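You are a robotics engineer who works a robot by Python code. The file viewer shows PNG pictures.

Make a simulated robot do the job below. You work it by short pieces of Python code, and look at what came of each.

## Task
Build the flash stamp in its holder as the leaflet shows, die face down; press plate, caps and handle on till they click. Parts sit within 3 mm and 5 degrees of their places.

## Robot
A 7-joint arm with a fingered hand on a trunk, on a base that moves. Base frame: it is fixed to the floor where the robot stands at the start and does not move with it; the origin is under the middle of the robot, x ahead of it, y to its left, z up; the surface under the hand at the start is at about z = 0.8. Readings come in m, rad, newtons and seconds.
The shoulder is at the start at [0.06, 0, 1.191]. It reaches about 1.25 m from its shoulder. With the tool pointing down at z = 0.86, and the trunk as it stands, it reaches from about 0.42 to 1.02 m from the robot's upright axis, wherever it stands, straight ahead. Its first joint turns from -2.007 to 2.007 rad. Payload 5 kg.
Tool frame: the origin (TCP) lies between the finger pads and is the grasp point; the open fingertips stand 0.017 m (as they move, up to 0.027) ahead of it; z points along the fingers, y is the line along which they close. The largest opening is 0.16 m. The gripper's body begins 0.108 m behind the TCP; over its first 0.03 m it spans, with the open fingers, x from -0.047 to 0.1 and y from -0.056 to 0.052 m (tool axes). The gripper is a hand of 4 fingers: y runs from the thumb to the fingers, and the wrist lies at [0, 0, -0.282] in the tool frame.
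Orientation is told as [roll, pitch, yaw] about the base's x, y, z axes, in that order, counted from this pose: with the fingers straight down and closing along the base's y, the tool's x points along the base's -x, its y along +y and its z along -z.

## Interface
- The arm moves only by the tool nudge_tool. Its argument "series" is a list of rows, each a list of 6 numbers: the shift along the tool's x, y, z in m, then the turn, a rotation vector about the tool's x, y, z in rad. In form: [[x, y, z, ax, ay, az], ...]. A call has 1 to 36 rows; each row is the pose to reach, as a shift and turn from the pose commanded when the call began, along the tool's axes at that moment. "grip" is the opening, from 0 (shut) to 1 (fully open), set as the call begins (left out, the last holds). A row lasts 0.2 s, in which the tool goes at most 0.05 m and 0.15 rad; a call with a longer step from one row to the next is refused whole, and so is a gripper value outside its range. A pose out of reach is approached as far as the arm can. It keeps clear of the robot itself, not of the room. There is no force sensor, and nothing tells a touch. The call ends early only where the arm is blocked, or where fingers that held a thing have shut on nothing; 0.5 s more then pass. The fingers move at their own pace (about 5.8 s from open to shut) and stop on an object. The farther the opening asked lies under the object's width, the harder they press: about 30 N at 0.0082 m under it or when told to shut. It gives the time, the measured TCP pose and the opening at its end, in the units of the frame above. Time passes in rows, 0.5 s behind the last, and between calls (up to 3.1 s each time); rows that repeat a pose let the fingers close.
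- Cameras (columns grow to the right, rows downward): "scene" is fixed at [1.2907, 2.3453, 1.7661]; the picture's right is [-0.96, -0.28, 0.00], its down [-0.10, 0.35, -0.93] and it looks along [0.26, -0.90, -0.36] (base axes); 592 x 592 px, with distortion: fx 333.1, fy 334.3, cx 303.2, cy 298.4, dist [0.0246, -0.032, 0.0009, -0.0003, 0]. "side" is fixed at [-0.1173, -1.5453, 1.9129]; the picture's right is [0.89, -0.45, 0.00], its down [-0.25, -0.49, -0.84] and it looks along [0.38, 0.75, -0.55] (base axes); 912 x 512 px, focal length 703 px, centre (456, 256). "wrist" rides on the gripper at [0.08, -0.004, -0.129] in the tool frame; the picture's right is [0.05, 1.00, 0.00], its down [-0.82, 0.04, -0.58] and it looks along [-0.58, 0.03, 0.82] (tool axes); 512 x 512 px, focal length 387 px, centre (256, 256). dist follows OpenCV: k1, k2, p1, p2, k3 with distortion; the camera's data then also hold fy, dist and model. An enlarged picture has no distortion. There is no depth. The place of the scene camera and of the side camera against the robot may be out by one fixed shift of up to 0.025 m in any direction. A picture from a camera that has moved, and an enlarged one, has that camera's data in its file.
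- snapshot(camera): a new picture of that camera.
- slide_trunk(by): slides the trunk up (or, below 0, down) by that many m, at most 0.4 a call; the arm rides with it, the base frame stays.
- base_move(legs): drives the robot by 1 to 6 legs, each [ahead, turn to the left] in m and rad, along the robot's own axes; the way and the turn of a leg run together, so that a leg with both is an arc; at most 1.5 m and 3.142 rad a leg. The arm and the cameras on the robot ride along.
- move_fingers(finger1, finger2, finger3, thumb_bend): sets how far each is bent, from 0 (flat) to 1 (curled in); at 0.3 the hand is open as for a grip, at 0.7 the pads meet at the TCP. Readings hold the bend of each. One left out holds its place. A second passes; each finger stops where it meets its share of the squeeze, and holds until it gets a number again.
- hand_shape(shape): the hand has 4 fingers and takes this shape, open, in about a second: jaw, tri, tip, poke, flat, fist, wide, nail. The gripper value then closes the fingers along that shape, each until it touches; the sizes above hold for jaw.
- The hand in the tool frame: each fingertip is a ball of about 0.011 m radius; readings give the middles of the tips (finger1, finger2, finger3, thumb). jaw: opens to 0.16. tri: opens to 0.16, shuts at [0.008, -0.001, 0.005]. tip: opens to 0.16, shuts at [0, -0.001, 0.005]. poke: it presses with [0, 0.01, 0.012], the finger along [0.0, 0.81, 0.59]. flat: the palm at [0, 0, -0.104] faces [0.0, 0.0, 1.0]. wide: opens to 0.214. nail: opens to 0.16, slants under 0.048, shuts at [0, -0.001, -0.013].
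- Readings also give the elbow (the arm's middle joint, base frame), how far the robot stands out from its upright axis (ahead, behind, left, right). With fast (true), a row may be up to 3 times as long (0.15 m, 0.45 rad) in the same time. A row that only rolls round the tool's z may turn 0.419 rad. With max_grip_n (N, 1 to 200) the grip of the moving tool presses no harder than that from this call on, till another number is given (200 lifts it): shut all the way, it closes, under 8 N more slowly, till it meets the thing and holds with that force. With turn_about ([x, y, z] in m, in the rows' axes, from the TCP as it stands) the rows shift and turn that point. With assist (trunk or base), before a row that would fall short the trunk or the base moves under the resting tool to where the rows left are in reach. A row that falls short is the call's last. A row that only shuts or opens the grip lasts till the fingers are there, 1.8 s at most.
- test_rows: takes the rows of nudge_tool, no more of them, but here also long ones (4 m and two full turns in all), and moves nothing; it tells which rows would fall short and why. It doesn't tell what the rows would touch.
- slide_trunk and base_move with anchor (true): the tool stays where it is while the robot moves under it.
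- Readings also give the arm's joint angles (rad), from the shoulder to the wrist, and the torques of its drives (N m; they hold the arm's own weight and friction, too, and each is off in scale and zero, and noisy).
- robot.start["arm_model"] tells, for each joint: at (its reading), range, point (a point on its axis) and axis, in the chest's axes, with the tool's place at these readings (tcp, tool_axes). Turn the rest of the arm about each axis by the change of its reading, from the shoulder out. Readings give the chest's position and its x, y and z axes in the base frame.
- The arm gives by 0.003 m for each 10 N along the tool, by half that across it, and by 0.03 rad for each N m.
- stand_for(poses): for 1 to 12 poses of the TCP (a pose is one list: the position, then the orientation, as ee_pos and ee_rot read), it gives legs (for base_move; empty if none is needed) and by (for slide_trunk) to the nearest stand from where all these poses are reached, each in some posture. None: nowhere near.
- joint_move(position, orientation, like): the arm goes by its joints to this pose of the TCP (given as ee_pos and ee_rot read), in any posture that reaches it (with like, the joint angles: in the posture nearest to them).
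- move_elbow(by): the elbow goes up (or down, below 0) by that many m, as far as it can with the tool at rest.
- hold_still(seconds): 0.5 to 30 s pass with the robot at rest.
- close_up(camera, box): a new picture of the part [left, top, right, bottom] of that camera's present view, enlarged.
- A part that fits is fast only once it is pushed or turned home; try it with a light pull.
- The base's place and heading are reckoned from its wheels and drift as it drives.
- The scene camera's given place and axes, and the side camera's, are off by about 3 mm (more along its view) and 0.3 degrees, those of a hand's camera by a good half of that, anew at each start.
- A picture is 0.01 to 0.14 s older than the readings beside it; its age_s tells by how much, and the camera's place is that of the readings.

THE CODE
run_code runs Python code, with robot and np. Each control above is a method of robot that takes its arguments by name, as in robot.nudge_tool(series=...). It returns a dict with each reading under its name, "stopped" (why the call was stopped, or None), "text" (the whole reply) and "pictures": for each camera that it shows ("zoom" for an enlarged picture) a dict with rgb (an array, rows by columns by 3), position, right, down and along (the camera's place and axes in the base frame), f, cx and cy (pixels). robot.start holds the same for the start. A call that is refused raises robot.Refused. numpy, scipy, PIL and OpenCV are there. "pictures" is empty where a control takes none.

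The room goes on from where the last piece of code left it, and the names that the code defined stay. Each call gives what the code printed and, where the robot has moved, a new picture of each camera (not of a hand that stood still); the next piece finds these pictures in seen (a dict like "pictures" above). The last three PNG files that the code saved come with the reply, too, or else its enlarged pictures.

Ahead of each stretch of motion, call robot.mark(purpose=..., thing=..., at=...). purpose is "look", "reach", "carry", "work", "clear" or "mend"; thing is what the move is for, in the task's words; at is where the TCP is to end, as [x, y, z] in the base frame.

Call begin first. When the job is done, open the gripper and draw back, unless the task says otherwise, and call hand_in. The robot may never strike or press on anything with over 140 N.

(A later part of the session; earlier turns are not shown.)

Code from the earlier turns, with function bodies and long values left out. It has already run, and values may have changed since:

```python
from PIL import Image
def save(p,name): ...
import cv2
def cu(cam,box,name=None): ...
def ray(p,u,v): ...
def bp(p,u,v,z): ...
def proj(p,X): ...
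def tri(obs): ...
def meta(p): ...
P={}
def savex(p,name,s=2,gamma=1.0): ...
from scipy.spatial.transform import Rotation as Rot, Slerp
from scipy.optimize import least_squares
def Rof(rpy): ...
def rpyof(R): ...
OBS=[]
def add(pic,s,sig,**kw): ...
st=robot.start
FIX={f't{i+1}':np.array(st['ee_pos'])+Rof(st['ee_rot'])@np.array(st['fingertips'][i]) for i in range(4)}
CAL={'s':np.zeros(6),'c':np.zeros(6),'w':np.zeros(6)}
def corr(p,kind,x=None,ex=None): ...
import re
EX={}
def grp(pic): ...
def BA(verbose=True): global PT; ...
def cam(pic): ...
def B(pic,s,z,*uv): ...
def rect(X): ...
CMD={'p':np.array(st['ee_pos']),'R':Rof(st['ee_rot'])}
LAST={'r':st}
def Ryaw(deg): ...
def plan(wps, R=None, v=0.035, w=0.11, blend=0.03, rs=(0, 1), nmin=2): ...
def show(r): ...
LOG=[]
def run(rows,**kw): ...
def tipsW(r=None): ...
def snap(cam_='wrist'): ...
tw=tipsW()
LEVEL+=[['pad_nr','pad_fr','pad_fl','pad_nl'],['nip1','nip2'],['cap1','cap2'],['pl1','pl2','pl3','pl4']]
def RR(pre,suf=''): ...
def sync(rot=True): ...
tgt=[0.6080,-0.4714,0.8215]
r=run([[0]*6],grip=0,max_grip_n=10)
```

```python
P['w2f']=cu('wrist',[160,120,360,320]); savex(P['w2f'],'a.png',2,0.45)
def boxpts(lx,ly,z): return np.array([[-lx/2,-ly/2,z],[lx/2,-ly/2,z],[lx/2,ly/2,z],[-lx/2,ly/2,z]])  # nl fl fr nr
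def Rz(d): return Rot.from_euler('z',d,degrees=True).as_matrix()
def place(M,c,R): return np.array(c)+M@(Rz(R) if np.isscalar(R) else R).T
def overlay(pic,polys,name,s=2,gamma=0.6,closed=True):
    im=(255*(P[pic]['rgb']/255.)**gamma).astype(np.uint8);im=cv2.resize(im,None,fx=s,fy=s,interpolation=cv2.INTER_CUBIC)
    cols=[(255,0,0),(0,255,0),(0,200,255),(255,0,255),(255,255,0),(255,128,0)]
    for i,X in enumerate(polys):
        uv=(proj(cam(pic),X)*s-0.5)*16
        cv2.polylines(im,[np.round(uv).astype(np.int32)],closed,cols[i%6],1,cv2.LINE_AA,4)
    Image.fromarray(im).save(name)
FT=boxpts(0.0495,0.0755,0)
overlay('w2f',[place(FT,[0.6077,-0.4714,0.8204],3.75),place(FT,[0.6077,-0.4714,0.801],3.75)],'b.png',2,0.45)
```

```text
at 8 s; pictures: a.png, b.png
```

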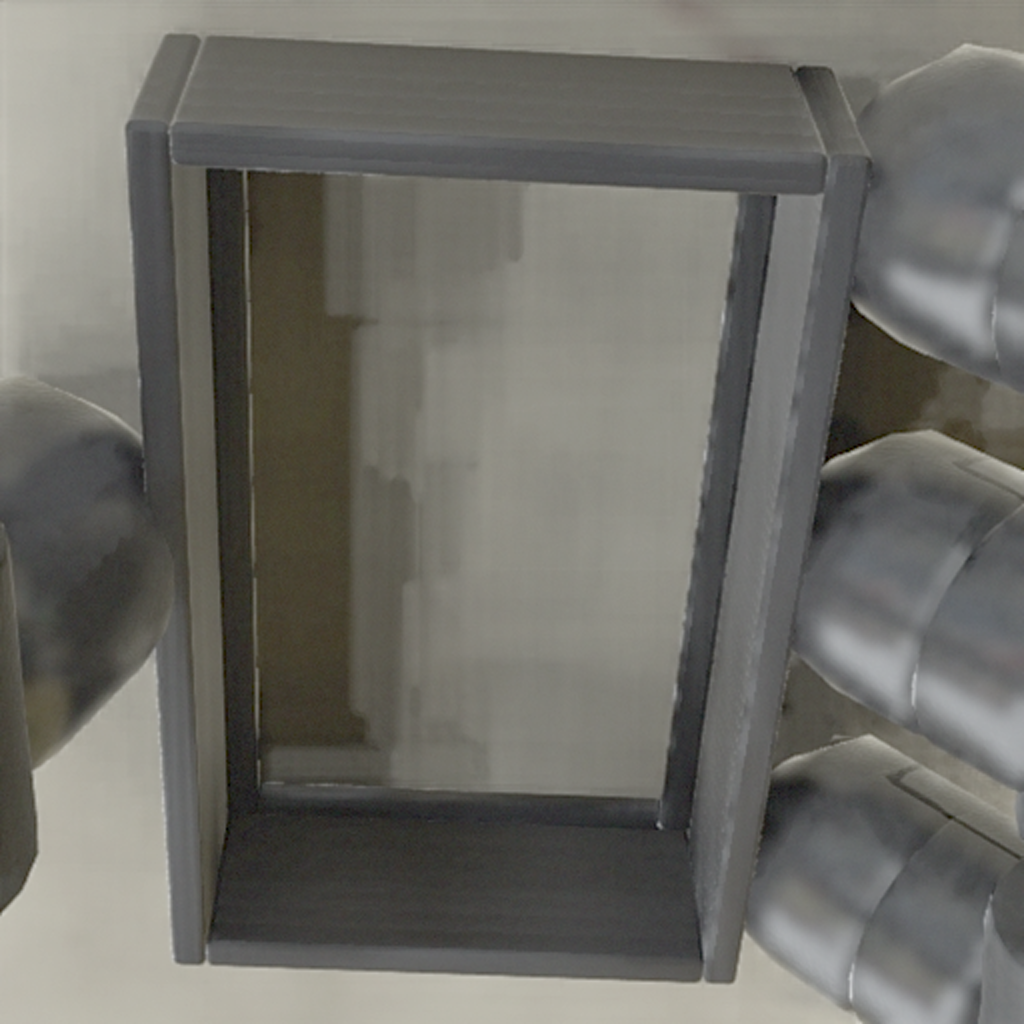

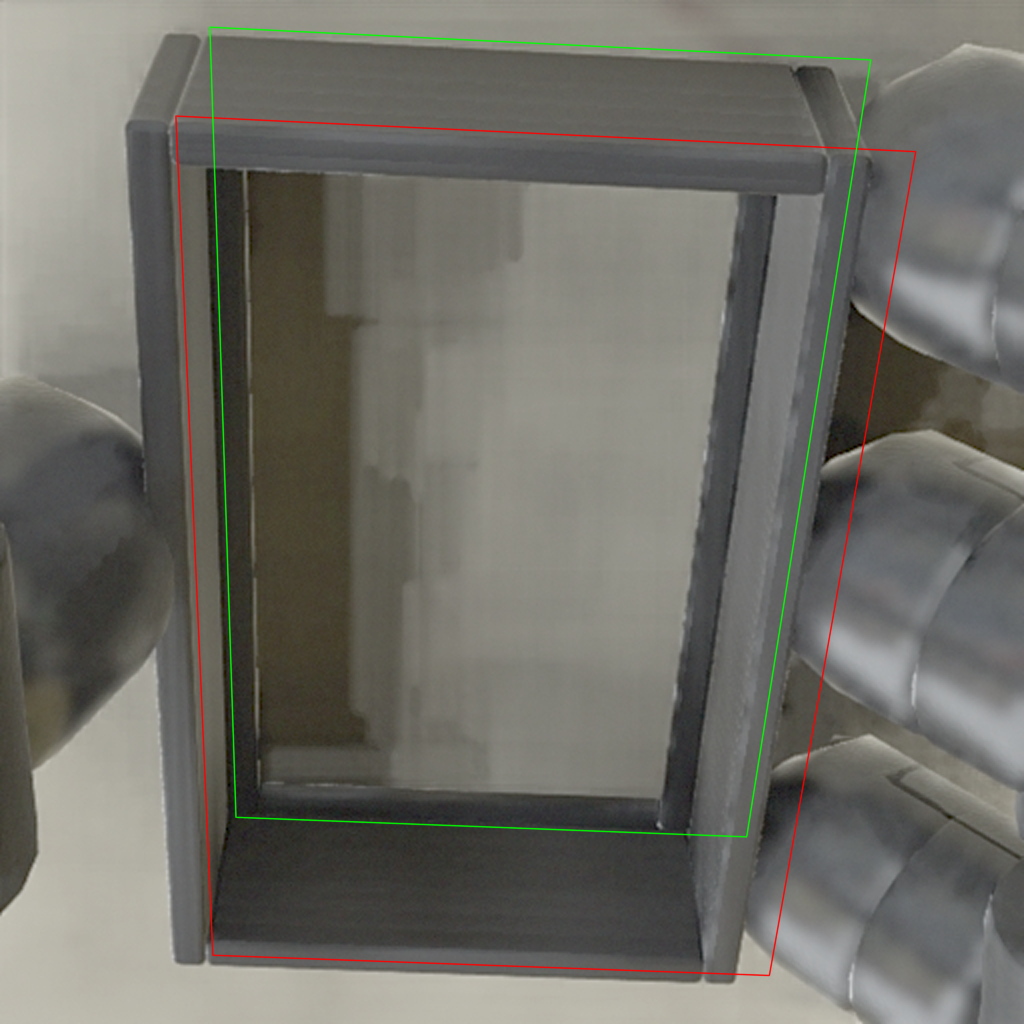

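```python
def fitpose(obs,c0,yaw0,free=(1,1,1,1,1,1),R0_=None,verbose=True):
    # obs: (pic, model point, u, v) in picture px
    free=np.array(free,bool);Rb=Rz(yaw0) if R0_ is None else R0_
    cams={o[0]:cam(o[0]) for o in obs}
    def un(y):
        x=np.zeros(6);x[free]=y;return np.array(c0)+x[:3],Rot.from_rotvec(x[3:]).as_matrix()@Rb
    def res(y):
        c,R=un(y);return np.concatenate([proj(cams[o[0]],c+R@np.array(o[1]))[0]-np.array(o[2:4]) for o in obs])
    s=least_squares(res,np.zeros(free.sum()),x_scale=0.001);c,R=un(s.x)
    if verbose: print('fit c',c,'rpy',Rot.from_matrix(R).as_euler('xyz',degrees=True),'res',np.round(s.fun,1))
    return c,R
def ob(pic,s,*L): return [(pic,m,u/s,v/s) for m,(u,v) in L]
FB=boxpts(0.0495,0.0755,-0.0193)
c,R=fitpose(ob('w2f',2,(FT[3],(125,121)),(FT[2],(871,157)),(FT[1],(736,983)),(FT[0],(174,963)),(FB[3],(164,33)),(FB[2],(833,67))),[0.6077,-0.4714,0.8204],3.75)
fitpose(ob('s2t',1.5,(FT[2],(665,252)),(FT[1],(947,512)),(FT[0],(690,617)),(FB[0],(682,717)),(FB[1],(939,610))),[0.6077,-0.4714,0.8204],3.75,(1,1,0,0,0,1))
# tool pose with 4 decimals, from the wrist camera's data
A0=np.c_[P['w0']['right'],P['w0']['down'],P['w0']['along']]
As=[Rof(rr).T@np.c_[P[k]['right'],P[k]['down'],P[k]['along']] for k,rr in [('w0',st['ee_rot']),('w1',LOG[0][2]['ee_rot']),('w2f',LOG[2][2]['ee_rot'])]]
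AC=Rot.from_matrix(As).mean().as_matrix()
def toolpose(pic):
    p=P[pic];Rt=Rot.from_matrix(np.c_[p['right'],p['down'],p['along']]@AC.T).as_matrix();return np.array(LAST['r']['ee_pos']),Rt
pt,Rt=toolpose('w2f');print(Rt.T@(P['w2f']['position']-pt))
HELD=(Rt.T@(c-pt),Rt.T@R);print(HELD)
def tool_for(c,R):
    R=Rz(R) if np.isscalar(R) else R
    Rt=R@HELD[1].T;return np.array(c)-Rt@HELD[0],Rt
PC=np.array([0.6082,-0.3106,0.8203]);PY=-10.2
pp,RRt=tool_for(PC+[0,0,0.0193+0.005],PY);print(pp,np.degrees(rpyof(RRt)))
```

```text
fit c [ 0.6045 -0.4717  0.8216] rpy [ 0.0736 -0.0977  3.7455] res [ 0.1  0.3  0.1  0.5 -0.5  0.7  0.6  0.2  0.6 -0.6 -0.8 -1. ]
fit c [ 0.6069 -0.471   0.8204] rpy [0.     0.     3.6902] res [-0.1 -2.7  0.6  1.3 -0.5  3.2 -0.1 -0.6 -0.  -1.5]
[ 0.0812 -0.0058 -0.1302]
(array([-0.0027, -0.0031, -0.0011]), array([[ 0.003 ,  1.    , -0.0032],
       [ 1.    , -0.003 , -0.0021],
       [-0.0021, -0.0032, -1.    ]]))
[ 0.6118 -0.3085  0.8435] [  -0.1176   -0.1843 -100.3696]
at 8 s; pictures: none, as the robot has not moved
```

```python
CO=np.array([0.0803,-0.0042,-0.129])
def toolpose(pic):
    p=P[pic];Rt=Rot.from_matrix(np.c_[p['right'],p['down'],p['along']]@AC.T).as_matrix();pos=np.array(p['position'])
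    e=EX.get(grp(pic))
    if e is not None: Rt=Rot.from_rotvec(e[3:]).as_matrix()@Rt;pos=pos+e[:3]
    return pos-Rt@CO,Rt
pt,Rt=toolpose('w2f');HELD=(Rt.T@(c-pt),Rt.T@R);print(HELD)
CMD['R']=Rz(3.72)@HELD[1].T;CMD['p']=np.array([0.6069,-0.4713,0.8204])-CMD['R']@HELD[0];print(CMD)
pp,RRt=tool_for(PC+[0,0,0.0193+0.005],PY)
robot.mark(purpose='carry',thing='frame',at=pp.tolist())
r=run(plan([CMD['p']+[0,0,0.05],pp+[0,0,0.026],pp],RRt,v=0.025,rs=(0.15,0.85)))
```

```text
(array([-0.0036, -0.0016,  0.0001]), array([[ 0.003 ,  1.    , -0.0032],
       [ 1.    , -0.003 , -0.0021],
       [-0.0021, -0.0032, -1.    ]]))
{'p': array([ 0.6082, -0.4676,  0.8205]), 'R': array([[-0.0619,  0.9981, -0.0018],
       [ 0.9981,  0.0619, -0.0033],
       [-0.0032, -0.0021, -1.    ]])}
stopped None t 10.2 pos [0.6083, -0.3091, 0.8472] rot [  -0.1146    0.3438 -100.2676] open 0.0453
 cmd [ 0.6104 -0.3073  0.8447] [  -0.1176   -0.1843 -100.3696] err mm [-2.0944 -1.7715  2.5203]
 tips [[0.0296, 0.0335, 0.0059], [-0.0007, 0.033, 0.0057], [-0.0302, 0.033, 0.006], [0.0001, -0.0361, 0.0045]] bend [0.59, 0.59, 0.59, 0.58]
 q [0.543, 0.777, 0.035, 1.887, -0.044, 0.483, -0.3] tau [-0.23, -40.13, 3.07, -6.62, 0.16, 0.24, -0.08] elbow [0.3879, -0.1967, 1.5161] chest [-0.0001, -0.0004, 1.1919]
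at 10 s; pictures: scene, wrist, side
```

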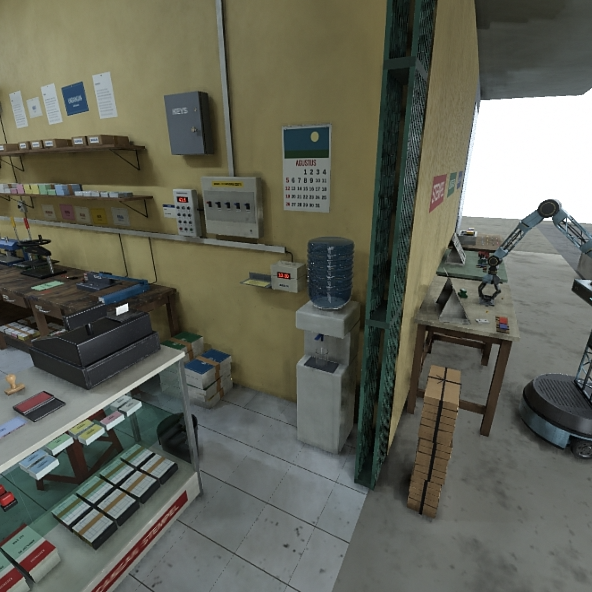

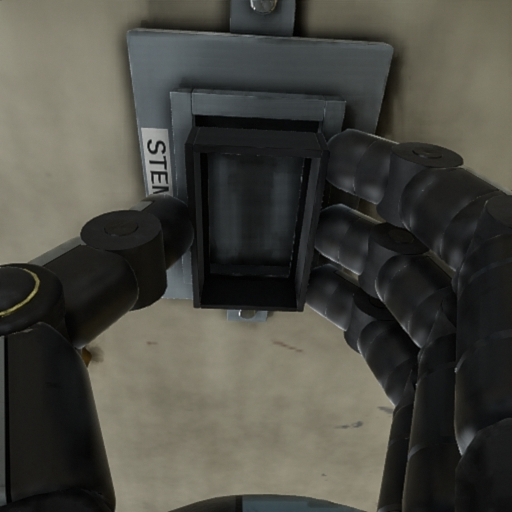

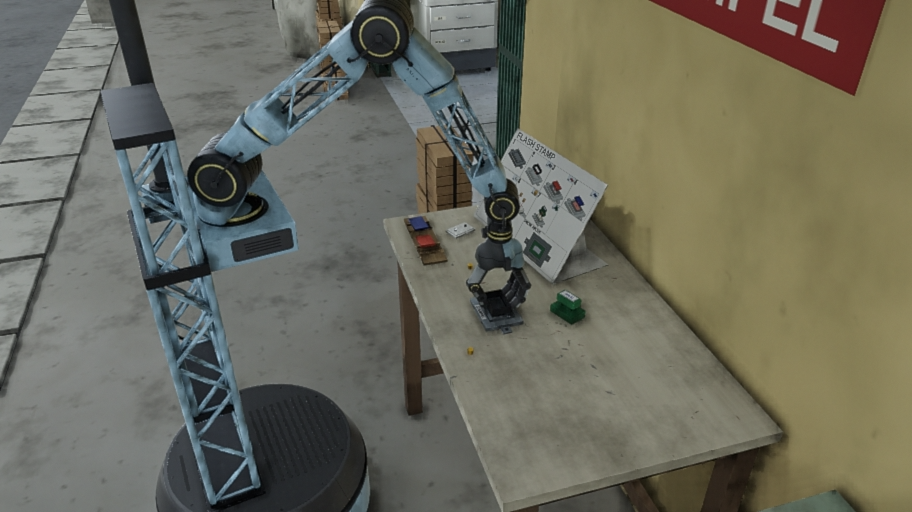

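```python
P['w3f']=cu('wrist',[130,75,380,325]); savex(P['w3f'],'a.png',2,0.45);print(toolpose('w3f')[0],np.degrees(rpyof(toolpose('w3f')[1])))
P['s3t']=cu('side',[452,284,542,335]); savex(P['s3t'],'b.png',1.5,0.6)
P['c3t']=cu('scene',[462,275,512,325]); savex(P['c3t']['rgb'][170:370,170:420],'c.png',4,0.6)
```

```text
[ 0.6083 -0.3092  0.8461] [  -0.1392    0.2836 -100.301 ]
at 10 s; pictures: a.png, b.png, c.png
```

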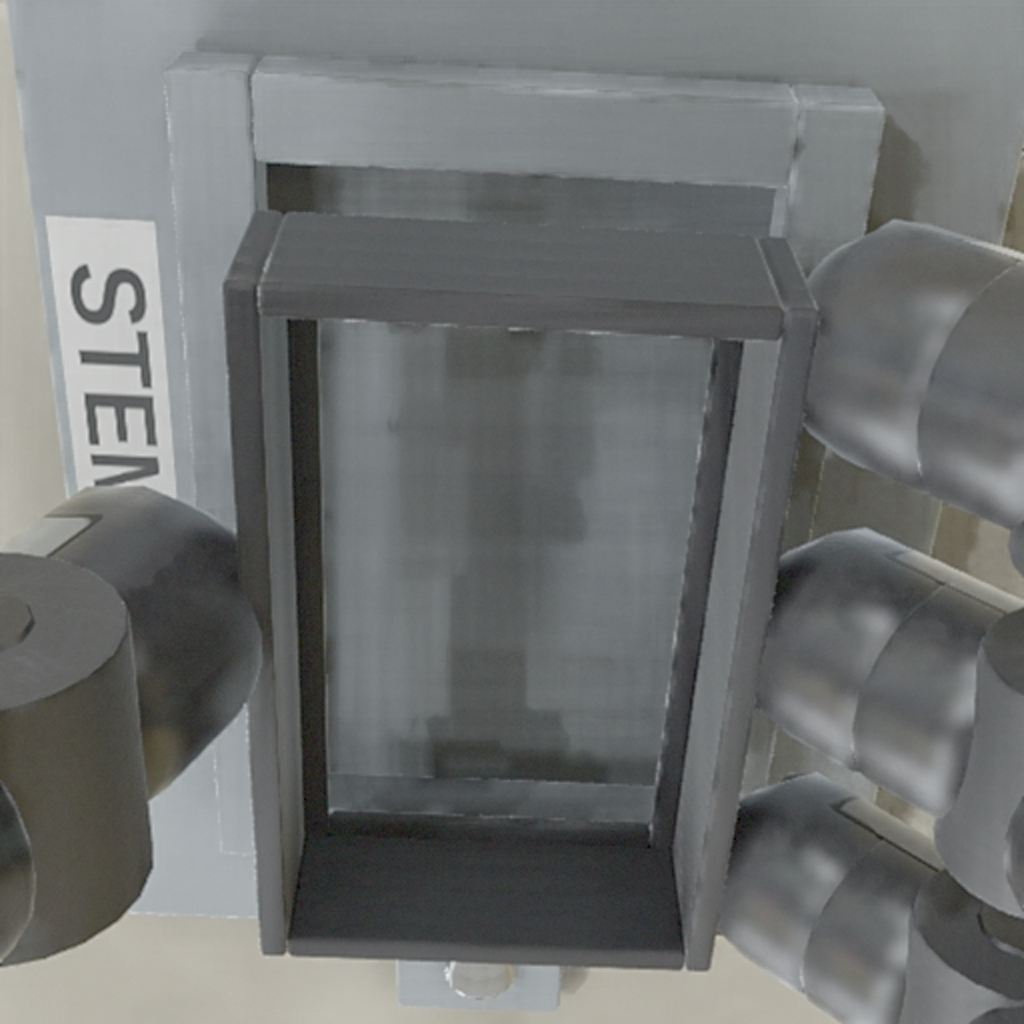

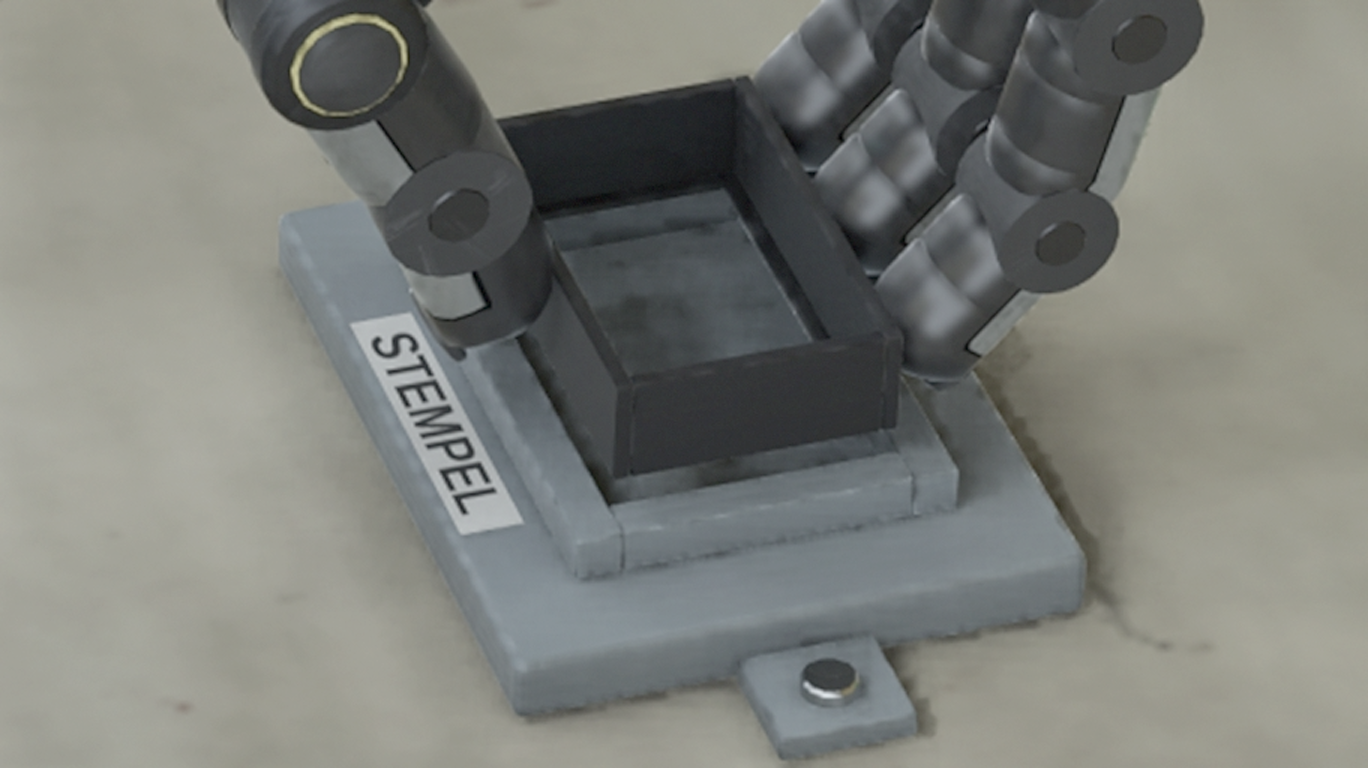

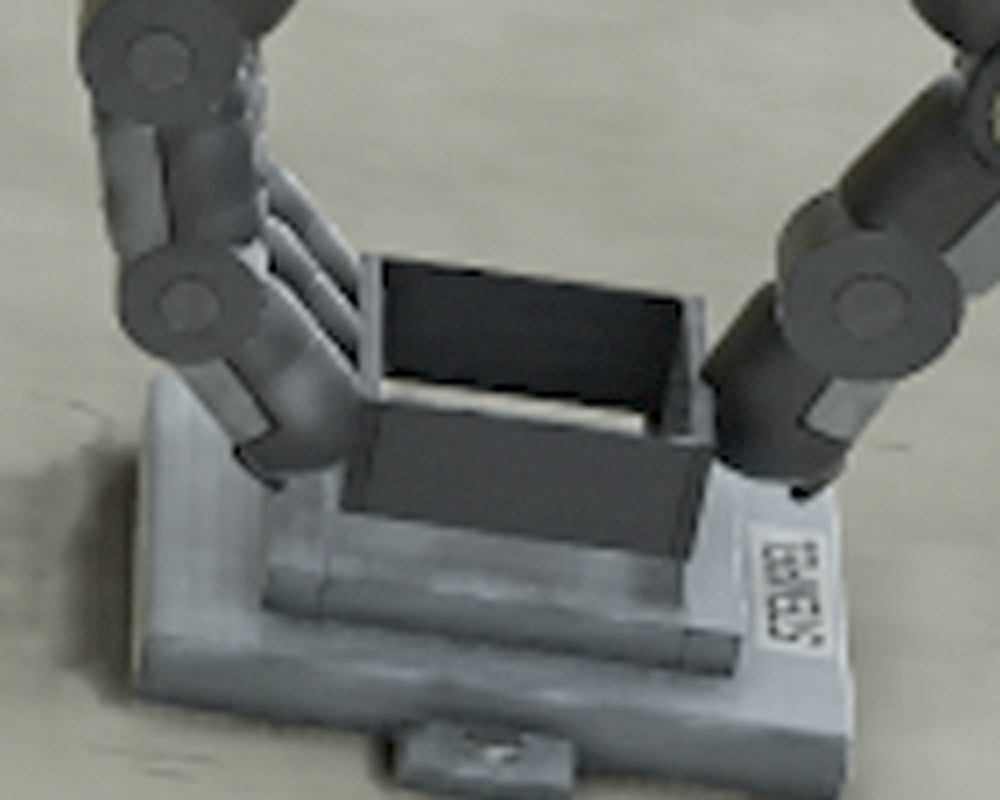

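```python
import inspect
add('w3f',2,1.5,p_nr=(255,160),p_fr=(789,187),st3=(46,215),st4=(154,222),g_nr_t=(223,280),g_fr_t=(819,309),g_fl_t=(710,971),g_nl_t=(262,954),po_nl=(221,852),bolt1=(481,976))
add('s3t',1.5,1.5,g_fr_t=(747,74),g_fl_t=(902,332),g_nl_t=(616,382),st3=(349,323),st4=(411,312),st1=(461,535),st2=(524,523),p_nl=(609,506),p_fl=(899,453),po_nl=(577,543),bolt1=(830,677))
add('c3t',1,0.7,g_fl_t=(170+362/4,170+254/4),g_nl_t=(170+706/4,170+298/4),g_nr_t=(170+712/4,170+445/4),g_fr_t=(170+358/4,170+400/4))
LEVEL[5]+=['st3','st4'];LEVEL[2].append('po_nl')
def BA(verbose=True,only=None):
    global PT
    names=sorted({o[1] for o in OBS})
    groups=sorted({grp(o[0]) for o in OBS if o[0][0]=='w'})
    X0=[]
    for n in names:
        ob_=[(corr(P[o[0]],o[0][0]),o[2],o[3]) for o in OBS if o[1]==n]
        X0.append(PT[n] if n in PT else FIX[n] if n in FIX else tri(ob_)[0] if len({grp(o[0]) if o[0][0]=='w' else o[0][0] for o in OBS if o[1]==n})>1 else bp(*ob_[0],0.82))
    ng=len(groups);k0=21+6*ng
    x0=np.r_[CAL['s'],CAL['c'],CAL['w'],CAL['s'][:3],np.ravel([EX.get(g,np.zeros(6)) for g in groups]),np.ravel(X0)]
    idx={n:i for i,n in enumerate(names)}
    pics=sorted({o[0] for o in OBS})
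    by={pc:(np.array([idx[o[1]] for o in OBS if o[0]==pc]),np.array([o[2:5] for o in OBS if o[0]==pc])) for pc in pics}
    def res(x,det=False):
        cal={'s':x[0:6],'c':x[6:12],'w':x[12:18]};com=x[18:21];X=x[k0:].reshape(-1,3)
        ex={g:x[21+6*i:27+6*i] for i,g in enumerate(groups)}
        r=[];D={}
        for pc in pics:
            q=corr(P[pc],pc[0],cal[pc[0]],ex.get(grp(pc)))
            ii,uv=by[pc];e=(proj(q,X[ii])-uv[:,:2]);r.append((e/uv[:,2:]).ravel())
            if det: D[pc]=[(names[i],np.round(ee,1)) for i,ee in zip(ii,e) if np.linalg.norm(ee)>3]
        if det: return D
        r+=[com/0.014,(cal['s'][:3]-com)/0.003,(cal['c'][:3]-com)/0.006,cal['s'][3:]/0.004,cal['c'][3:]/0.004,cal['w'][:3]/0.0015,cal['w'][3:]/0.0025]
        for g in groups: r+=[ex[g][:3]/0.0007,ex[g][3:]/0.0015]
        for n in FIX:
            if n in idx: r.append((X[idx[n]]-FIX[n])/0.0013)
        for L in LEVEL:
            z=np.array([X[idx[n],2] for n in L if n in idx]); r.append((z-z.mean())/0.0001)
        return np.concatenate(r)
    s=least_squares(res,x0,x_scale=0.001,loss='soft_l1',f_scale=2,max_nfev=12)
    x=s.x;CAL['s'],CAL['c'],CAL['w']=x[0:6],x[6:12],x[12:18]
    for i,g in enumerate(groups): EX[g]=x[21+6*i:27+6*i]
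    PT={n:x[k0:].reshape(-1,3)[idx[n]] for n in names}
    if verbose:
        print('cost',s.cost,len(s.fun),len(x));print(CAL);print(EX);print({k:v for k,v in res(x,True).items() if v})
        for n in names:
            if only and re.match(only,n): print(n,PT[n])
BA(only='g_|p_|st|po')
print(RR('g_','_t'),RR('p_'),sep='\n')
```

```text
cost 24.956958530033734 364 186
{'s': array([-0.0129,  0.012 , -0.0035,  0.0002,  0.0009,  0.    ]), 'c': array([-0.0126,  0.0143, -0.0041, -0.001 , -0.0038,  0.0046]), 'w': array([ 0.0003, -0.0001,  0.0006, -0.0004, -0.0002, -0.0001])}
{'w0': array([ 0.0001,  0.0001,  0.0002,  0.    , -0.0003,  0.0006]), 'w1': array([-0.0008, -0.0001, -0.0005,  0.0002,  0.0006, -0.0003]), 'w3': array([ 0.0007,  0.    ,  0.0001, -0.0001, -0.0005, -0.0003])}
{'s0f': [('f_nl_t', array([0.3, 4.1]))]}
g_fl_t [ 0.625  -0.3536  0.8459]
g_fr_t [ 0.6386 -0.2795  0.8462]
g_nl_t [ 0.5763 -0.3444  0.8463]
g_nr_t [ 0.5901 -0.2704  0.8472]
p_fl [ 0.626  -0.3532  0.8202]
p_fr [ 0.6397 -0.2768  0.8202]
p_nl [ 0.5759 -0.344   0.8202]
p_nr [ 0.5896 -0.2679  0.8202]
po_nl [ 0.5665 -0.35    0.8202]
st1 [ 0.5551 -0.3314  0.8129]
st2 [ 0.5659 -0.3334  0.8129]
st3 [ 0.5658 -0.2722  0.8129]
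st4 [ 0.5766 -0.2743  0.8129]
('c', array([ 0.6075, -0.3119,  0.8464]), 'a 0.0495 -10.6', 'b 0.0753 79.6')
('c', array([ 0.6078, -0.3105,  0.8202]), 'a 0.0509 -10.3', 'b 0.0775 79.8')
at 10 s; pictures: none, as the robot has not moved
```

```python
PC=np.array([0.6078,-0.3105,0.8202]);PY=-10.25
CMD['p'],_=toolpose('w3f')
tgt=CMD['p']+[0.0004,0.0013,-0.0055]
robot.mark(purpose='carry',thing='frame',at=(tgt+[0,0,-0.0045]).tolist())
r=run(plan([tgt],v=0.004))
P['w4f']=cu('wrist',[130,75,380,325]); savex(P['w4f'],'a.png',2,0.45);print(toolpose('w4f')[0],np.degrees(rpyof(toolpose('w4f')[1])))
P['s4t']=cu('side',[452,284,542,335]); savex(P['s4t'],'b.png',1.5,0.6)
```

```text
stopped None t 11.1 pos [0.6093, -0.3075, 0.841] rot [  -0.1146    0.3438 -100.2676] open 0.0453
 cmd [ 0.6095 -0.3079  0.8407] [  -0.1176   -0.1843 -100.3696] err mm [-0.16    0.3762  0.2629]
 tips [[0.0296, 0.0335, 0.0059], [-0.0007, 0.033, 0.0057], [-0.0302, 0.033, 0.006], [0.0001, -0.0361, 0.0045]] bend [0.59, 0.59, 0.59, 0.58]
 q [0.539, 0.784, 0.033, 1.888, -0.044, 0.475, -0.297] tau [-0.62, -40.0, 2.38, -6.97, 0.19, 0.19, -0.15] elbow [0.3892, -0.1997, 1.5142] chest [-0.0002, -0.0002, 1.1919]
[ 0.609  -0.3079  0.8421] [  -0.0597    0.1573 -100.2481]
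at 11 s; pictures: scene, wrist, side, a.png, b.png
```

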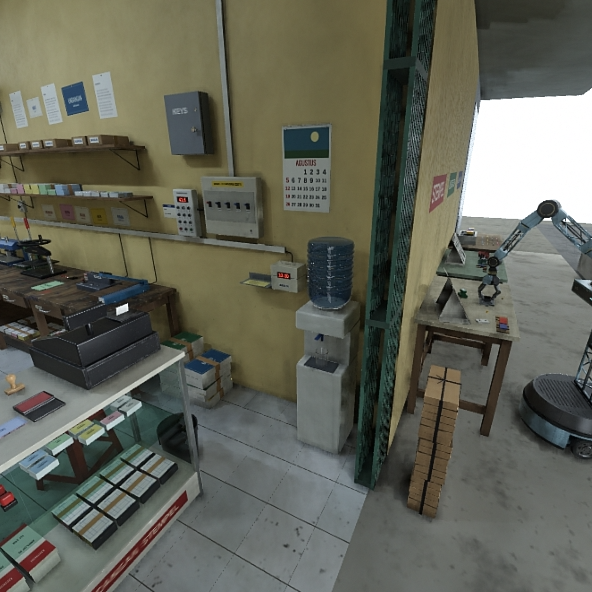

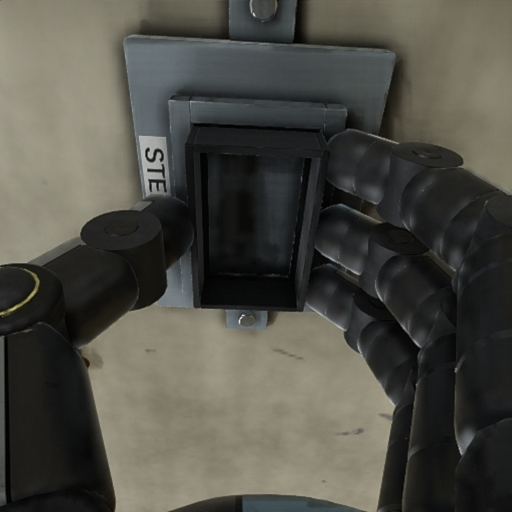

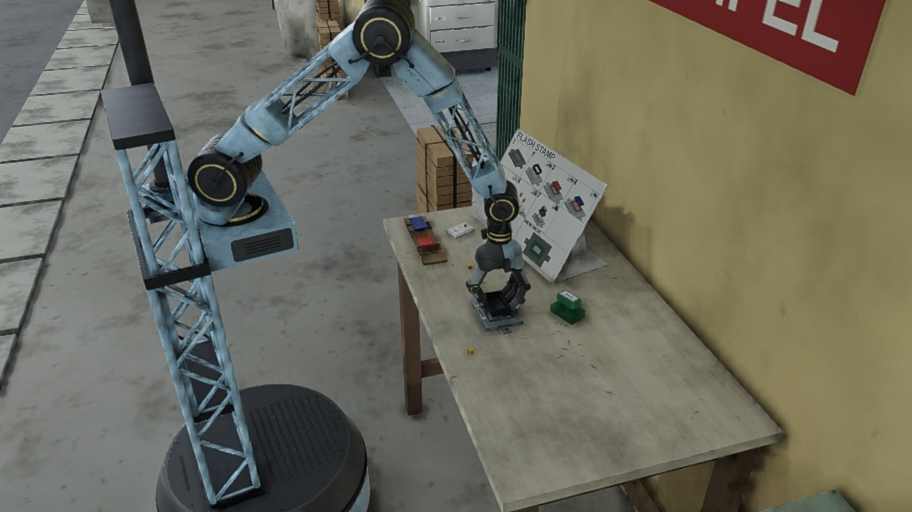

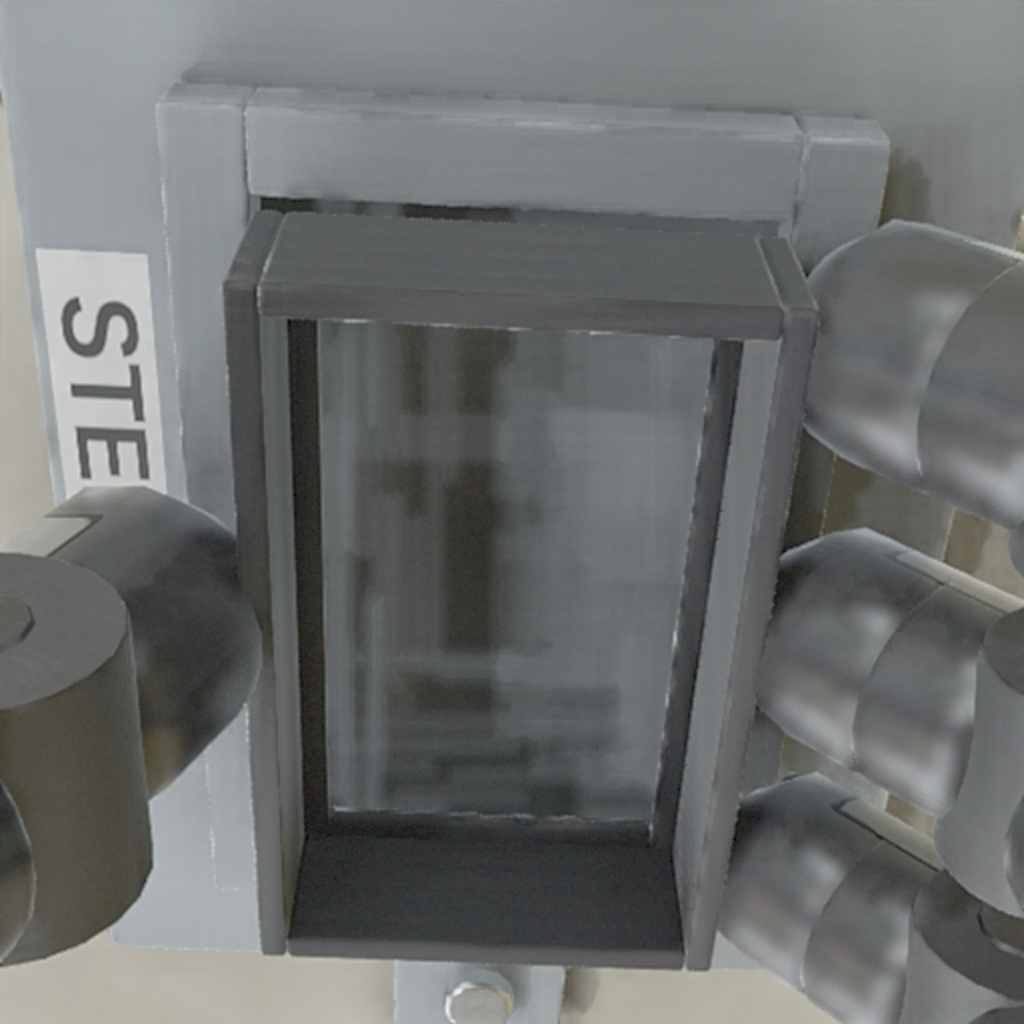

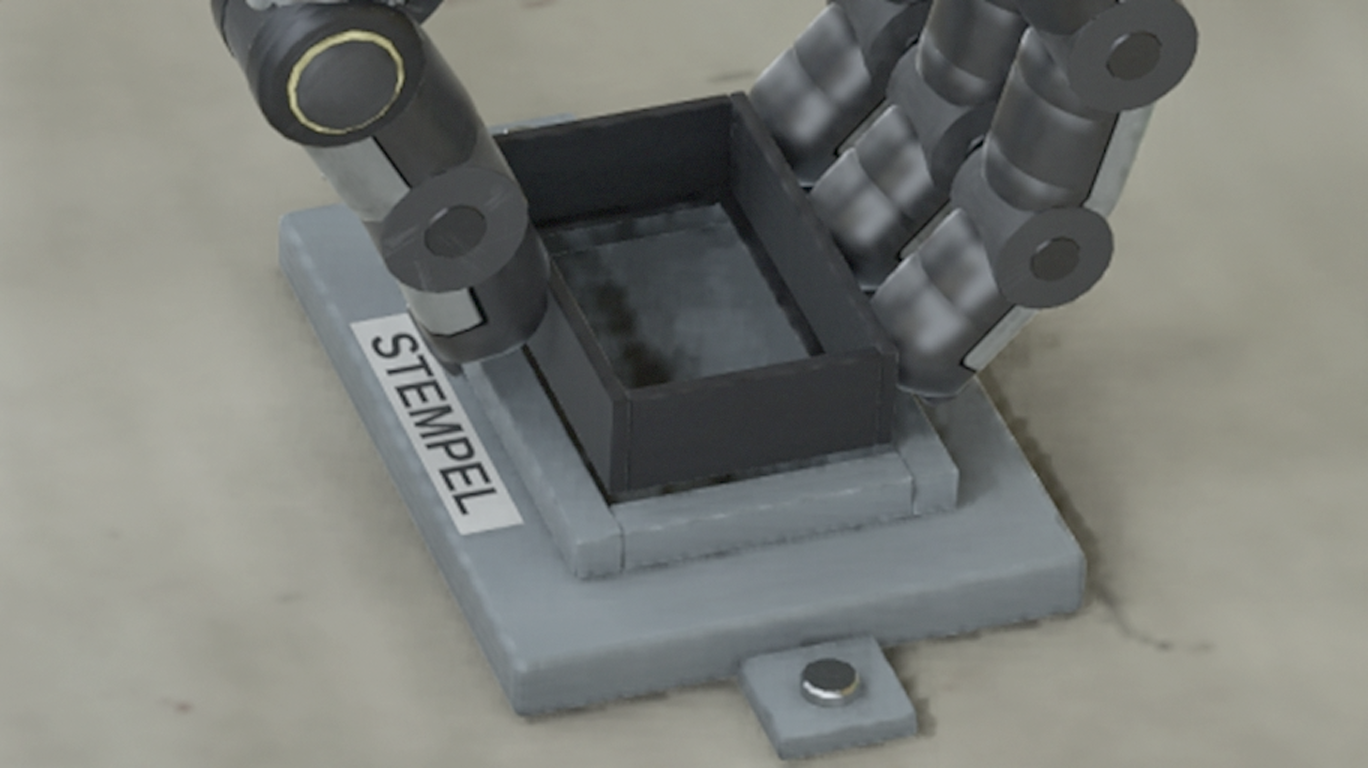

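```python
tgt=CMD['p']+[0.0,0.0,-0.0045]
r=run(plan([tgt],v=0.003))
P['w5f']=cu('wrist',[130,75,380,325]); savex(P['w5f'],'a.png',2,0.45)
P['s5t']=cu('side',[452,284,542,335]); savex(P['s5t'],'b.png',1.5,0.6)
```

```text
stopped None t 11.7 pos [0.6098, -0.3083, 0.8392] rot [   0.        0.2292 -100.2676] open 0.0457
 cmd [ 0.6095 -0.3079  0.8362] [  -0.1176   -0.1843 -100.3696] err mm [ 0.34   -0.4238  2.9629]
 tips [[0.0292, 0.0323, 0.0061], [-0.0003, 0.0319, 0.0064], [-0.0297, 0.0317, 0.0061], [0.0001, -0.0361, 0.0045]] bend [0.59, 0.59, 0.59, 0.58]
 q [0.538, 0.789, 0.033, 1.887, -0.044, 0.468, -0.297] tau [-0.97, -38.2, 2.86, -6.67, 0.2, -0.18, -0.06] elbow [0.3914, -0.1953, 1.5135] chest [-0.0004, -0.0001, 1.192]
at 12 s; pictures: scene, wrist, side, a.png, b.png
```

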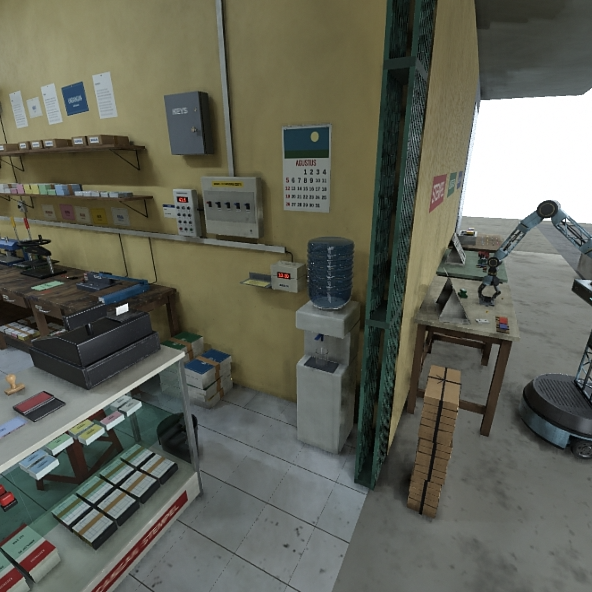

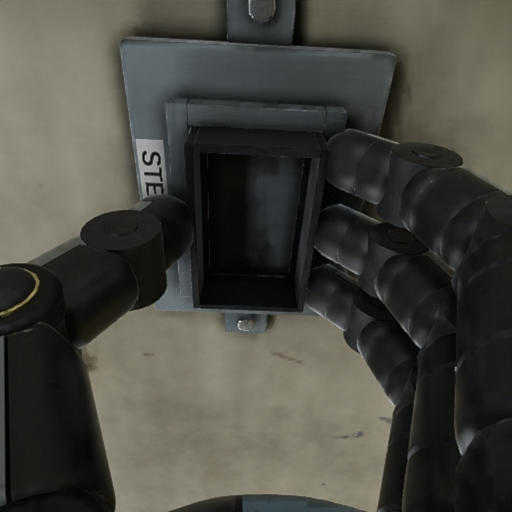

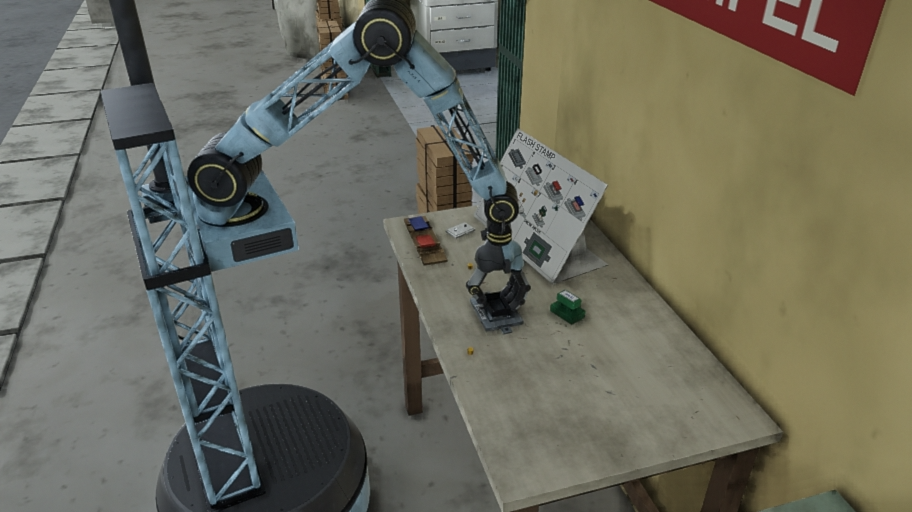

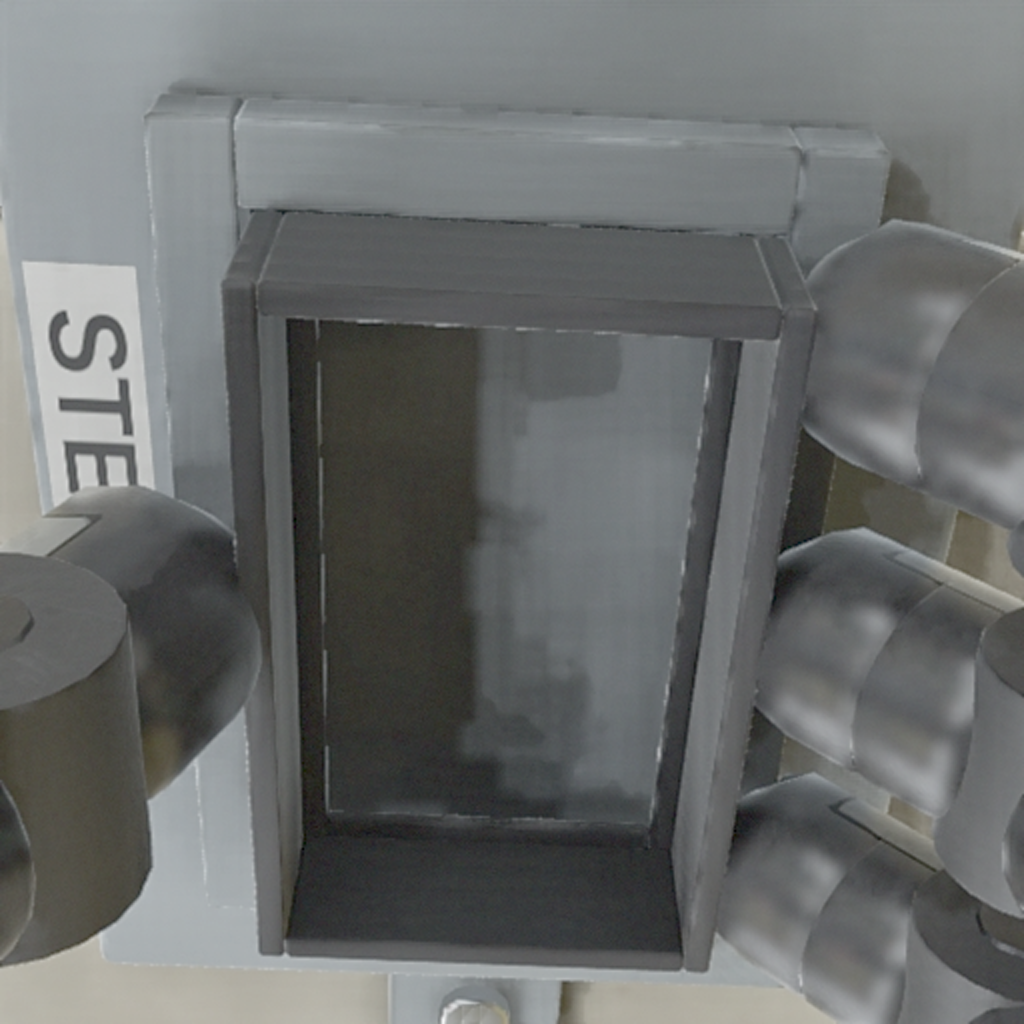

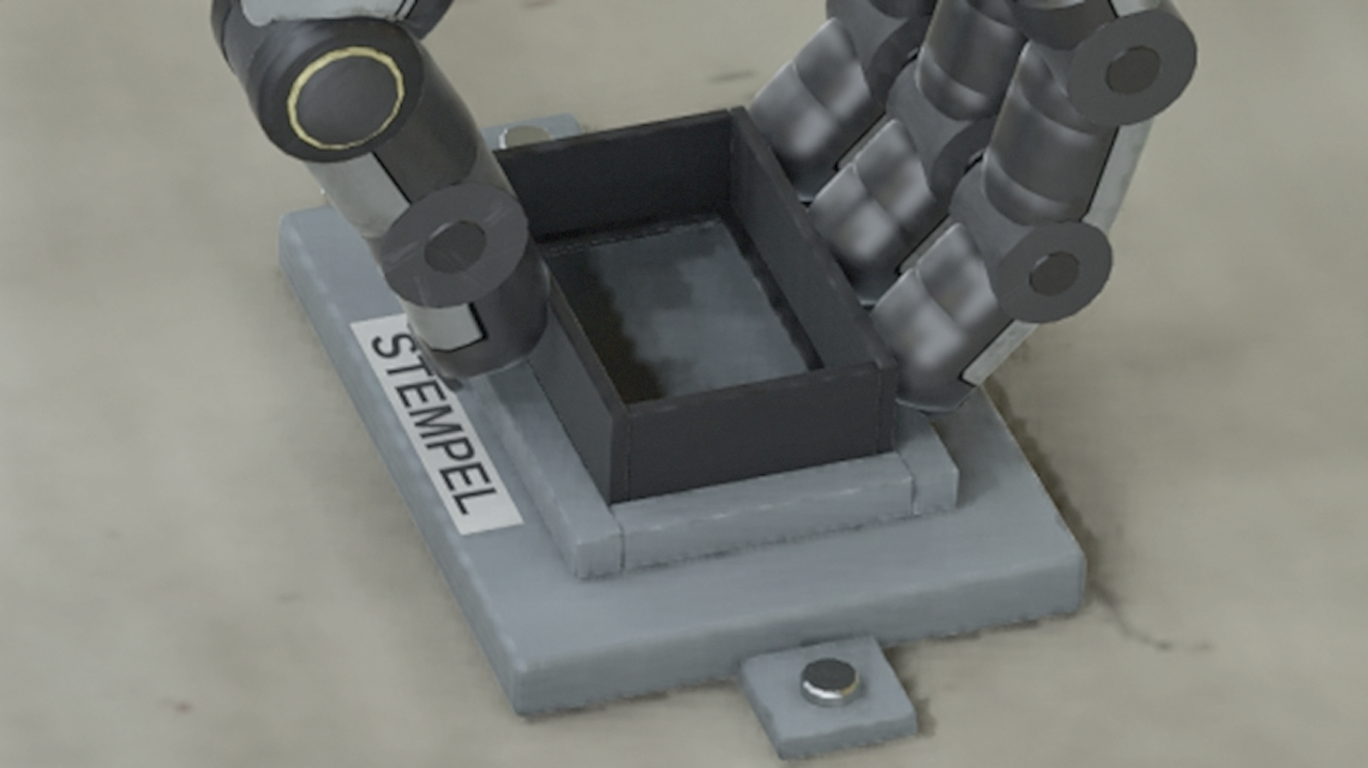

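```python
def loc(pic,s,**kw):
    # place a wrist picture by known fixed points
    g=grp(pic);N=list(kw);uv=np.array([kw[n] for n in N])/s;X=np.array([PT[n] for n in N])
    def res(e): return np.r_[((proj(corr(P[pic],'w',None,e),X)-uv)/0.8).ravel(),e[:3]/0.001,e[3:]/0.002]
    so=least_squares(res,np.zeros(6),x_scale=0.001);EX[g]=so.x;print(pic,'ex',so.x,'res',np.round(so.fun[:-6]*0.8,1))
    t=toolpose(pic);print(' tool',t[0],np.degrees(rpyof(t[1])));return t
loc('w4f',2,p_nr=(248,194),p_fr=(794,222),st3=(35,249),st4=(147,254),po_nl=(216,887),bolt1=(479,1006))
loc('w5f',2,p_nr=(237,207),p_fr=(792,235),st3=(22,261),st4=(136,267),po_nl=(208,904))
for k,d in [('w3f',0),('w4f',0),('w5f',-1.5)]:
    c,R=fitpose(ob(k,2,(FT[3],(223+d,280)),(FT[2],(819+d,309)),(FT[1],(710+d,971)),(FT[0],(262+d,954)),(FB[3],(254+d,210)),(FB[2],(787+d,238))),PC,PY)
    print(' bottom rel pocket mm',1000*Rz(PY).T@(c+R@[0,0,-0.0193]-PC))
P['c5t']=cu('scene',[462,275,512,325]); savex(P['c5t']['rgb'][170:370,170:420],'c.png',4,0.6)
```

```text
w4f ex [ 0.0005  0.0007 -0.0006 -0.0009 -0.0003 -0.0005] res [ 0.6  0.1 -0.7 -0.3  0.5 -0.7 -0.1  0.3 -0.2  0.2  0.   0.6]
 tool [ 0.6094 -0.3073  0.8415] [  -0.0351    0.1076 -100.2775]
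w5f ex [-0.0004  0.0004 -0.0013 -0.0006  0.0007 -0.0002] res [ 0.9 -0.1 -0.9 -0.5  0.6 -0.3 -0.2  0.2 -0.4  0.7]
 tool [ 0.61   -0.3071  0.8387] [   0.073     0.2055 -100.2749]
fit c [ 0.6074 -0.3123  0.8459] rpy [  0.2942   0.081  -10.2452] res [ 0.1  0.2 -0.2  0.4 -0.2  0.2  0.   0.3  0.5 -0.3 -0.2 -0.8]
 bottom rel pocket mm [-0.0858 -1.7268  6.3531]
fit c [ 0.6078 -0.3104  0.8412] rpy [  0.1197   0.0078 -10.2059] res [ 0.1  0.2 -0.2  0.4 -0.2  0.2  0.   0.3  0.5 -0.3 -0.2 -0.8]
 bottom rel pocket mm [-0.034   0.1255  1.6616]
fit c [ 0.6082 -0.3102  0.8383] rpy [  0.2155  -0.0533 -10.2315] res [ 0.1  0.2 -0.2  0.4 -0.2  0.2  0.1  0.3  0.5 -0.3 -0.2 -0.8]
 bottom rel pocket mm [ 0.3816  0.4721 -1.2055]
at 12 s; pictures: c.png
```

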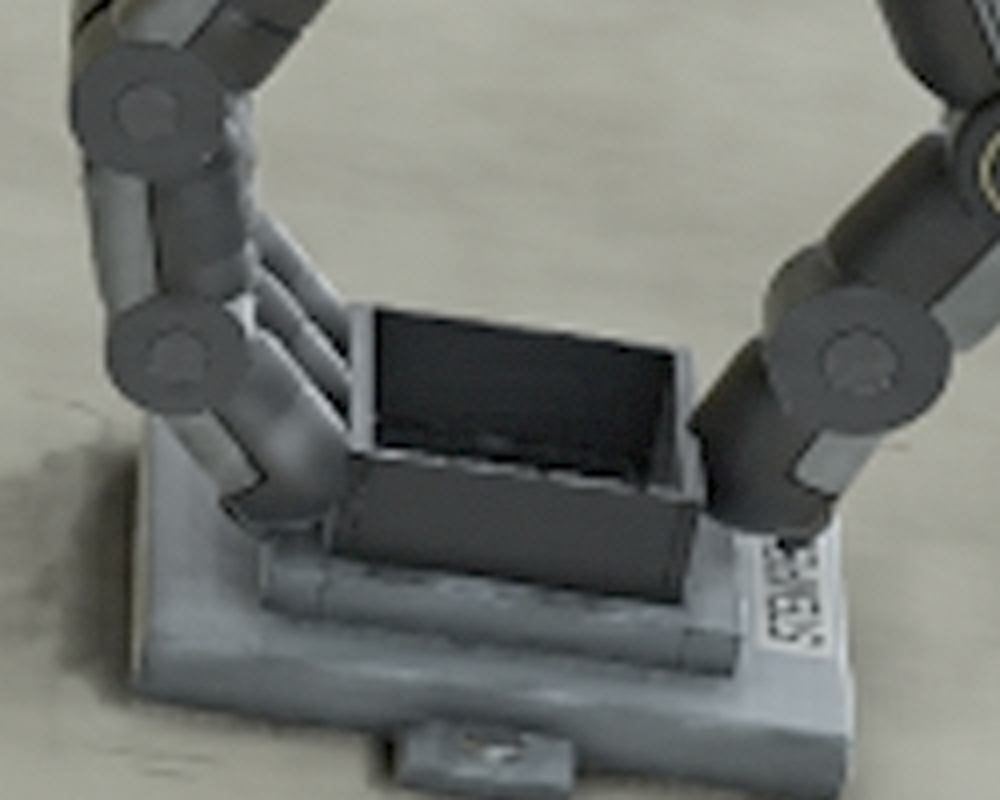

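```python
robot.mark(purpose='clear',thing='frame',at=[0.6095,-0.3079,0.89])
r=run([[0,0,-0.0007,0,0,0],[0,0,-0.0012,0,0,0],[0,0,-0.0016,0,0,0],[0,0,-0.003,0,0,0],[0,0,-0.012,0,0,0],[0,0,-0.03,0,0,0],[0,0,-0.046,0,0,0],[0,0,-0.054,0,0,0]],grip=0.066/0.16)
P['w6f']=cu('wrist',[140,10,380,250]); savex(P['w6f'],'a.png',2,0.45)
P['s6t']=cu('side',[452,284,542,335]); savex(P['s6t'],'b.png',1.5,0.6)
```

```text
stopped None t 14.7 pos [0.6082, -0.3082, 0.8899] rot [  -0.1146    0.3438 -100.2676] open 0.0653
 cmd [ 0.6096 -0.3077  0.8902] [  -0.1176   -0.1843 -100.3696] err mm [-1.4003 -0.4747 -0.3367]
 tips [[0.03, 0.0426, 0.0065], [0.0002, 0.0428, 0.0053], [-0.0299, 0.0438, 0.006], [0.0007, -0.0453, 0.0039]] bend [0.54, 0.54, 0.54, 0.54]
 q [0.543, 0.702, 0.038, 1.899, -0.04, 0.545, -0.302] tau [-0.3, -37.67, 2.57, -8.88, 0.23, 0.34, -0.14] elbow [0.3638, -0.1814, 1.5452] chest [-0.0001, -0.0002, 1.1919]
at 15 s; pictures: scene, wrist, side, a.png, b.png
```

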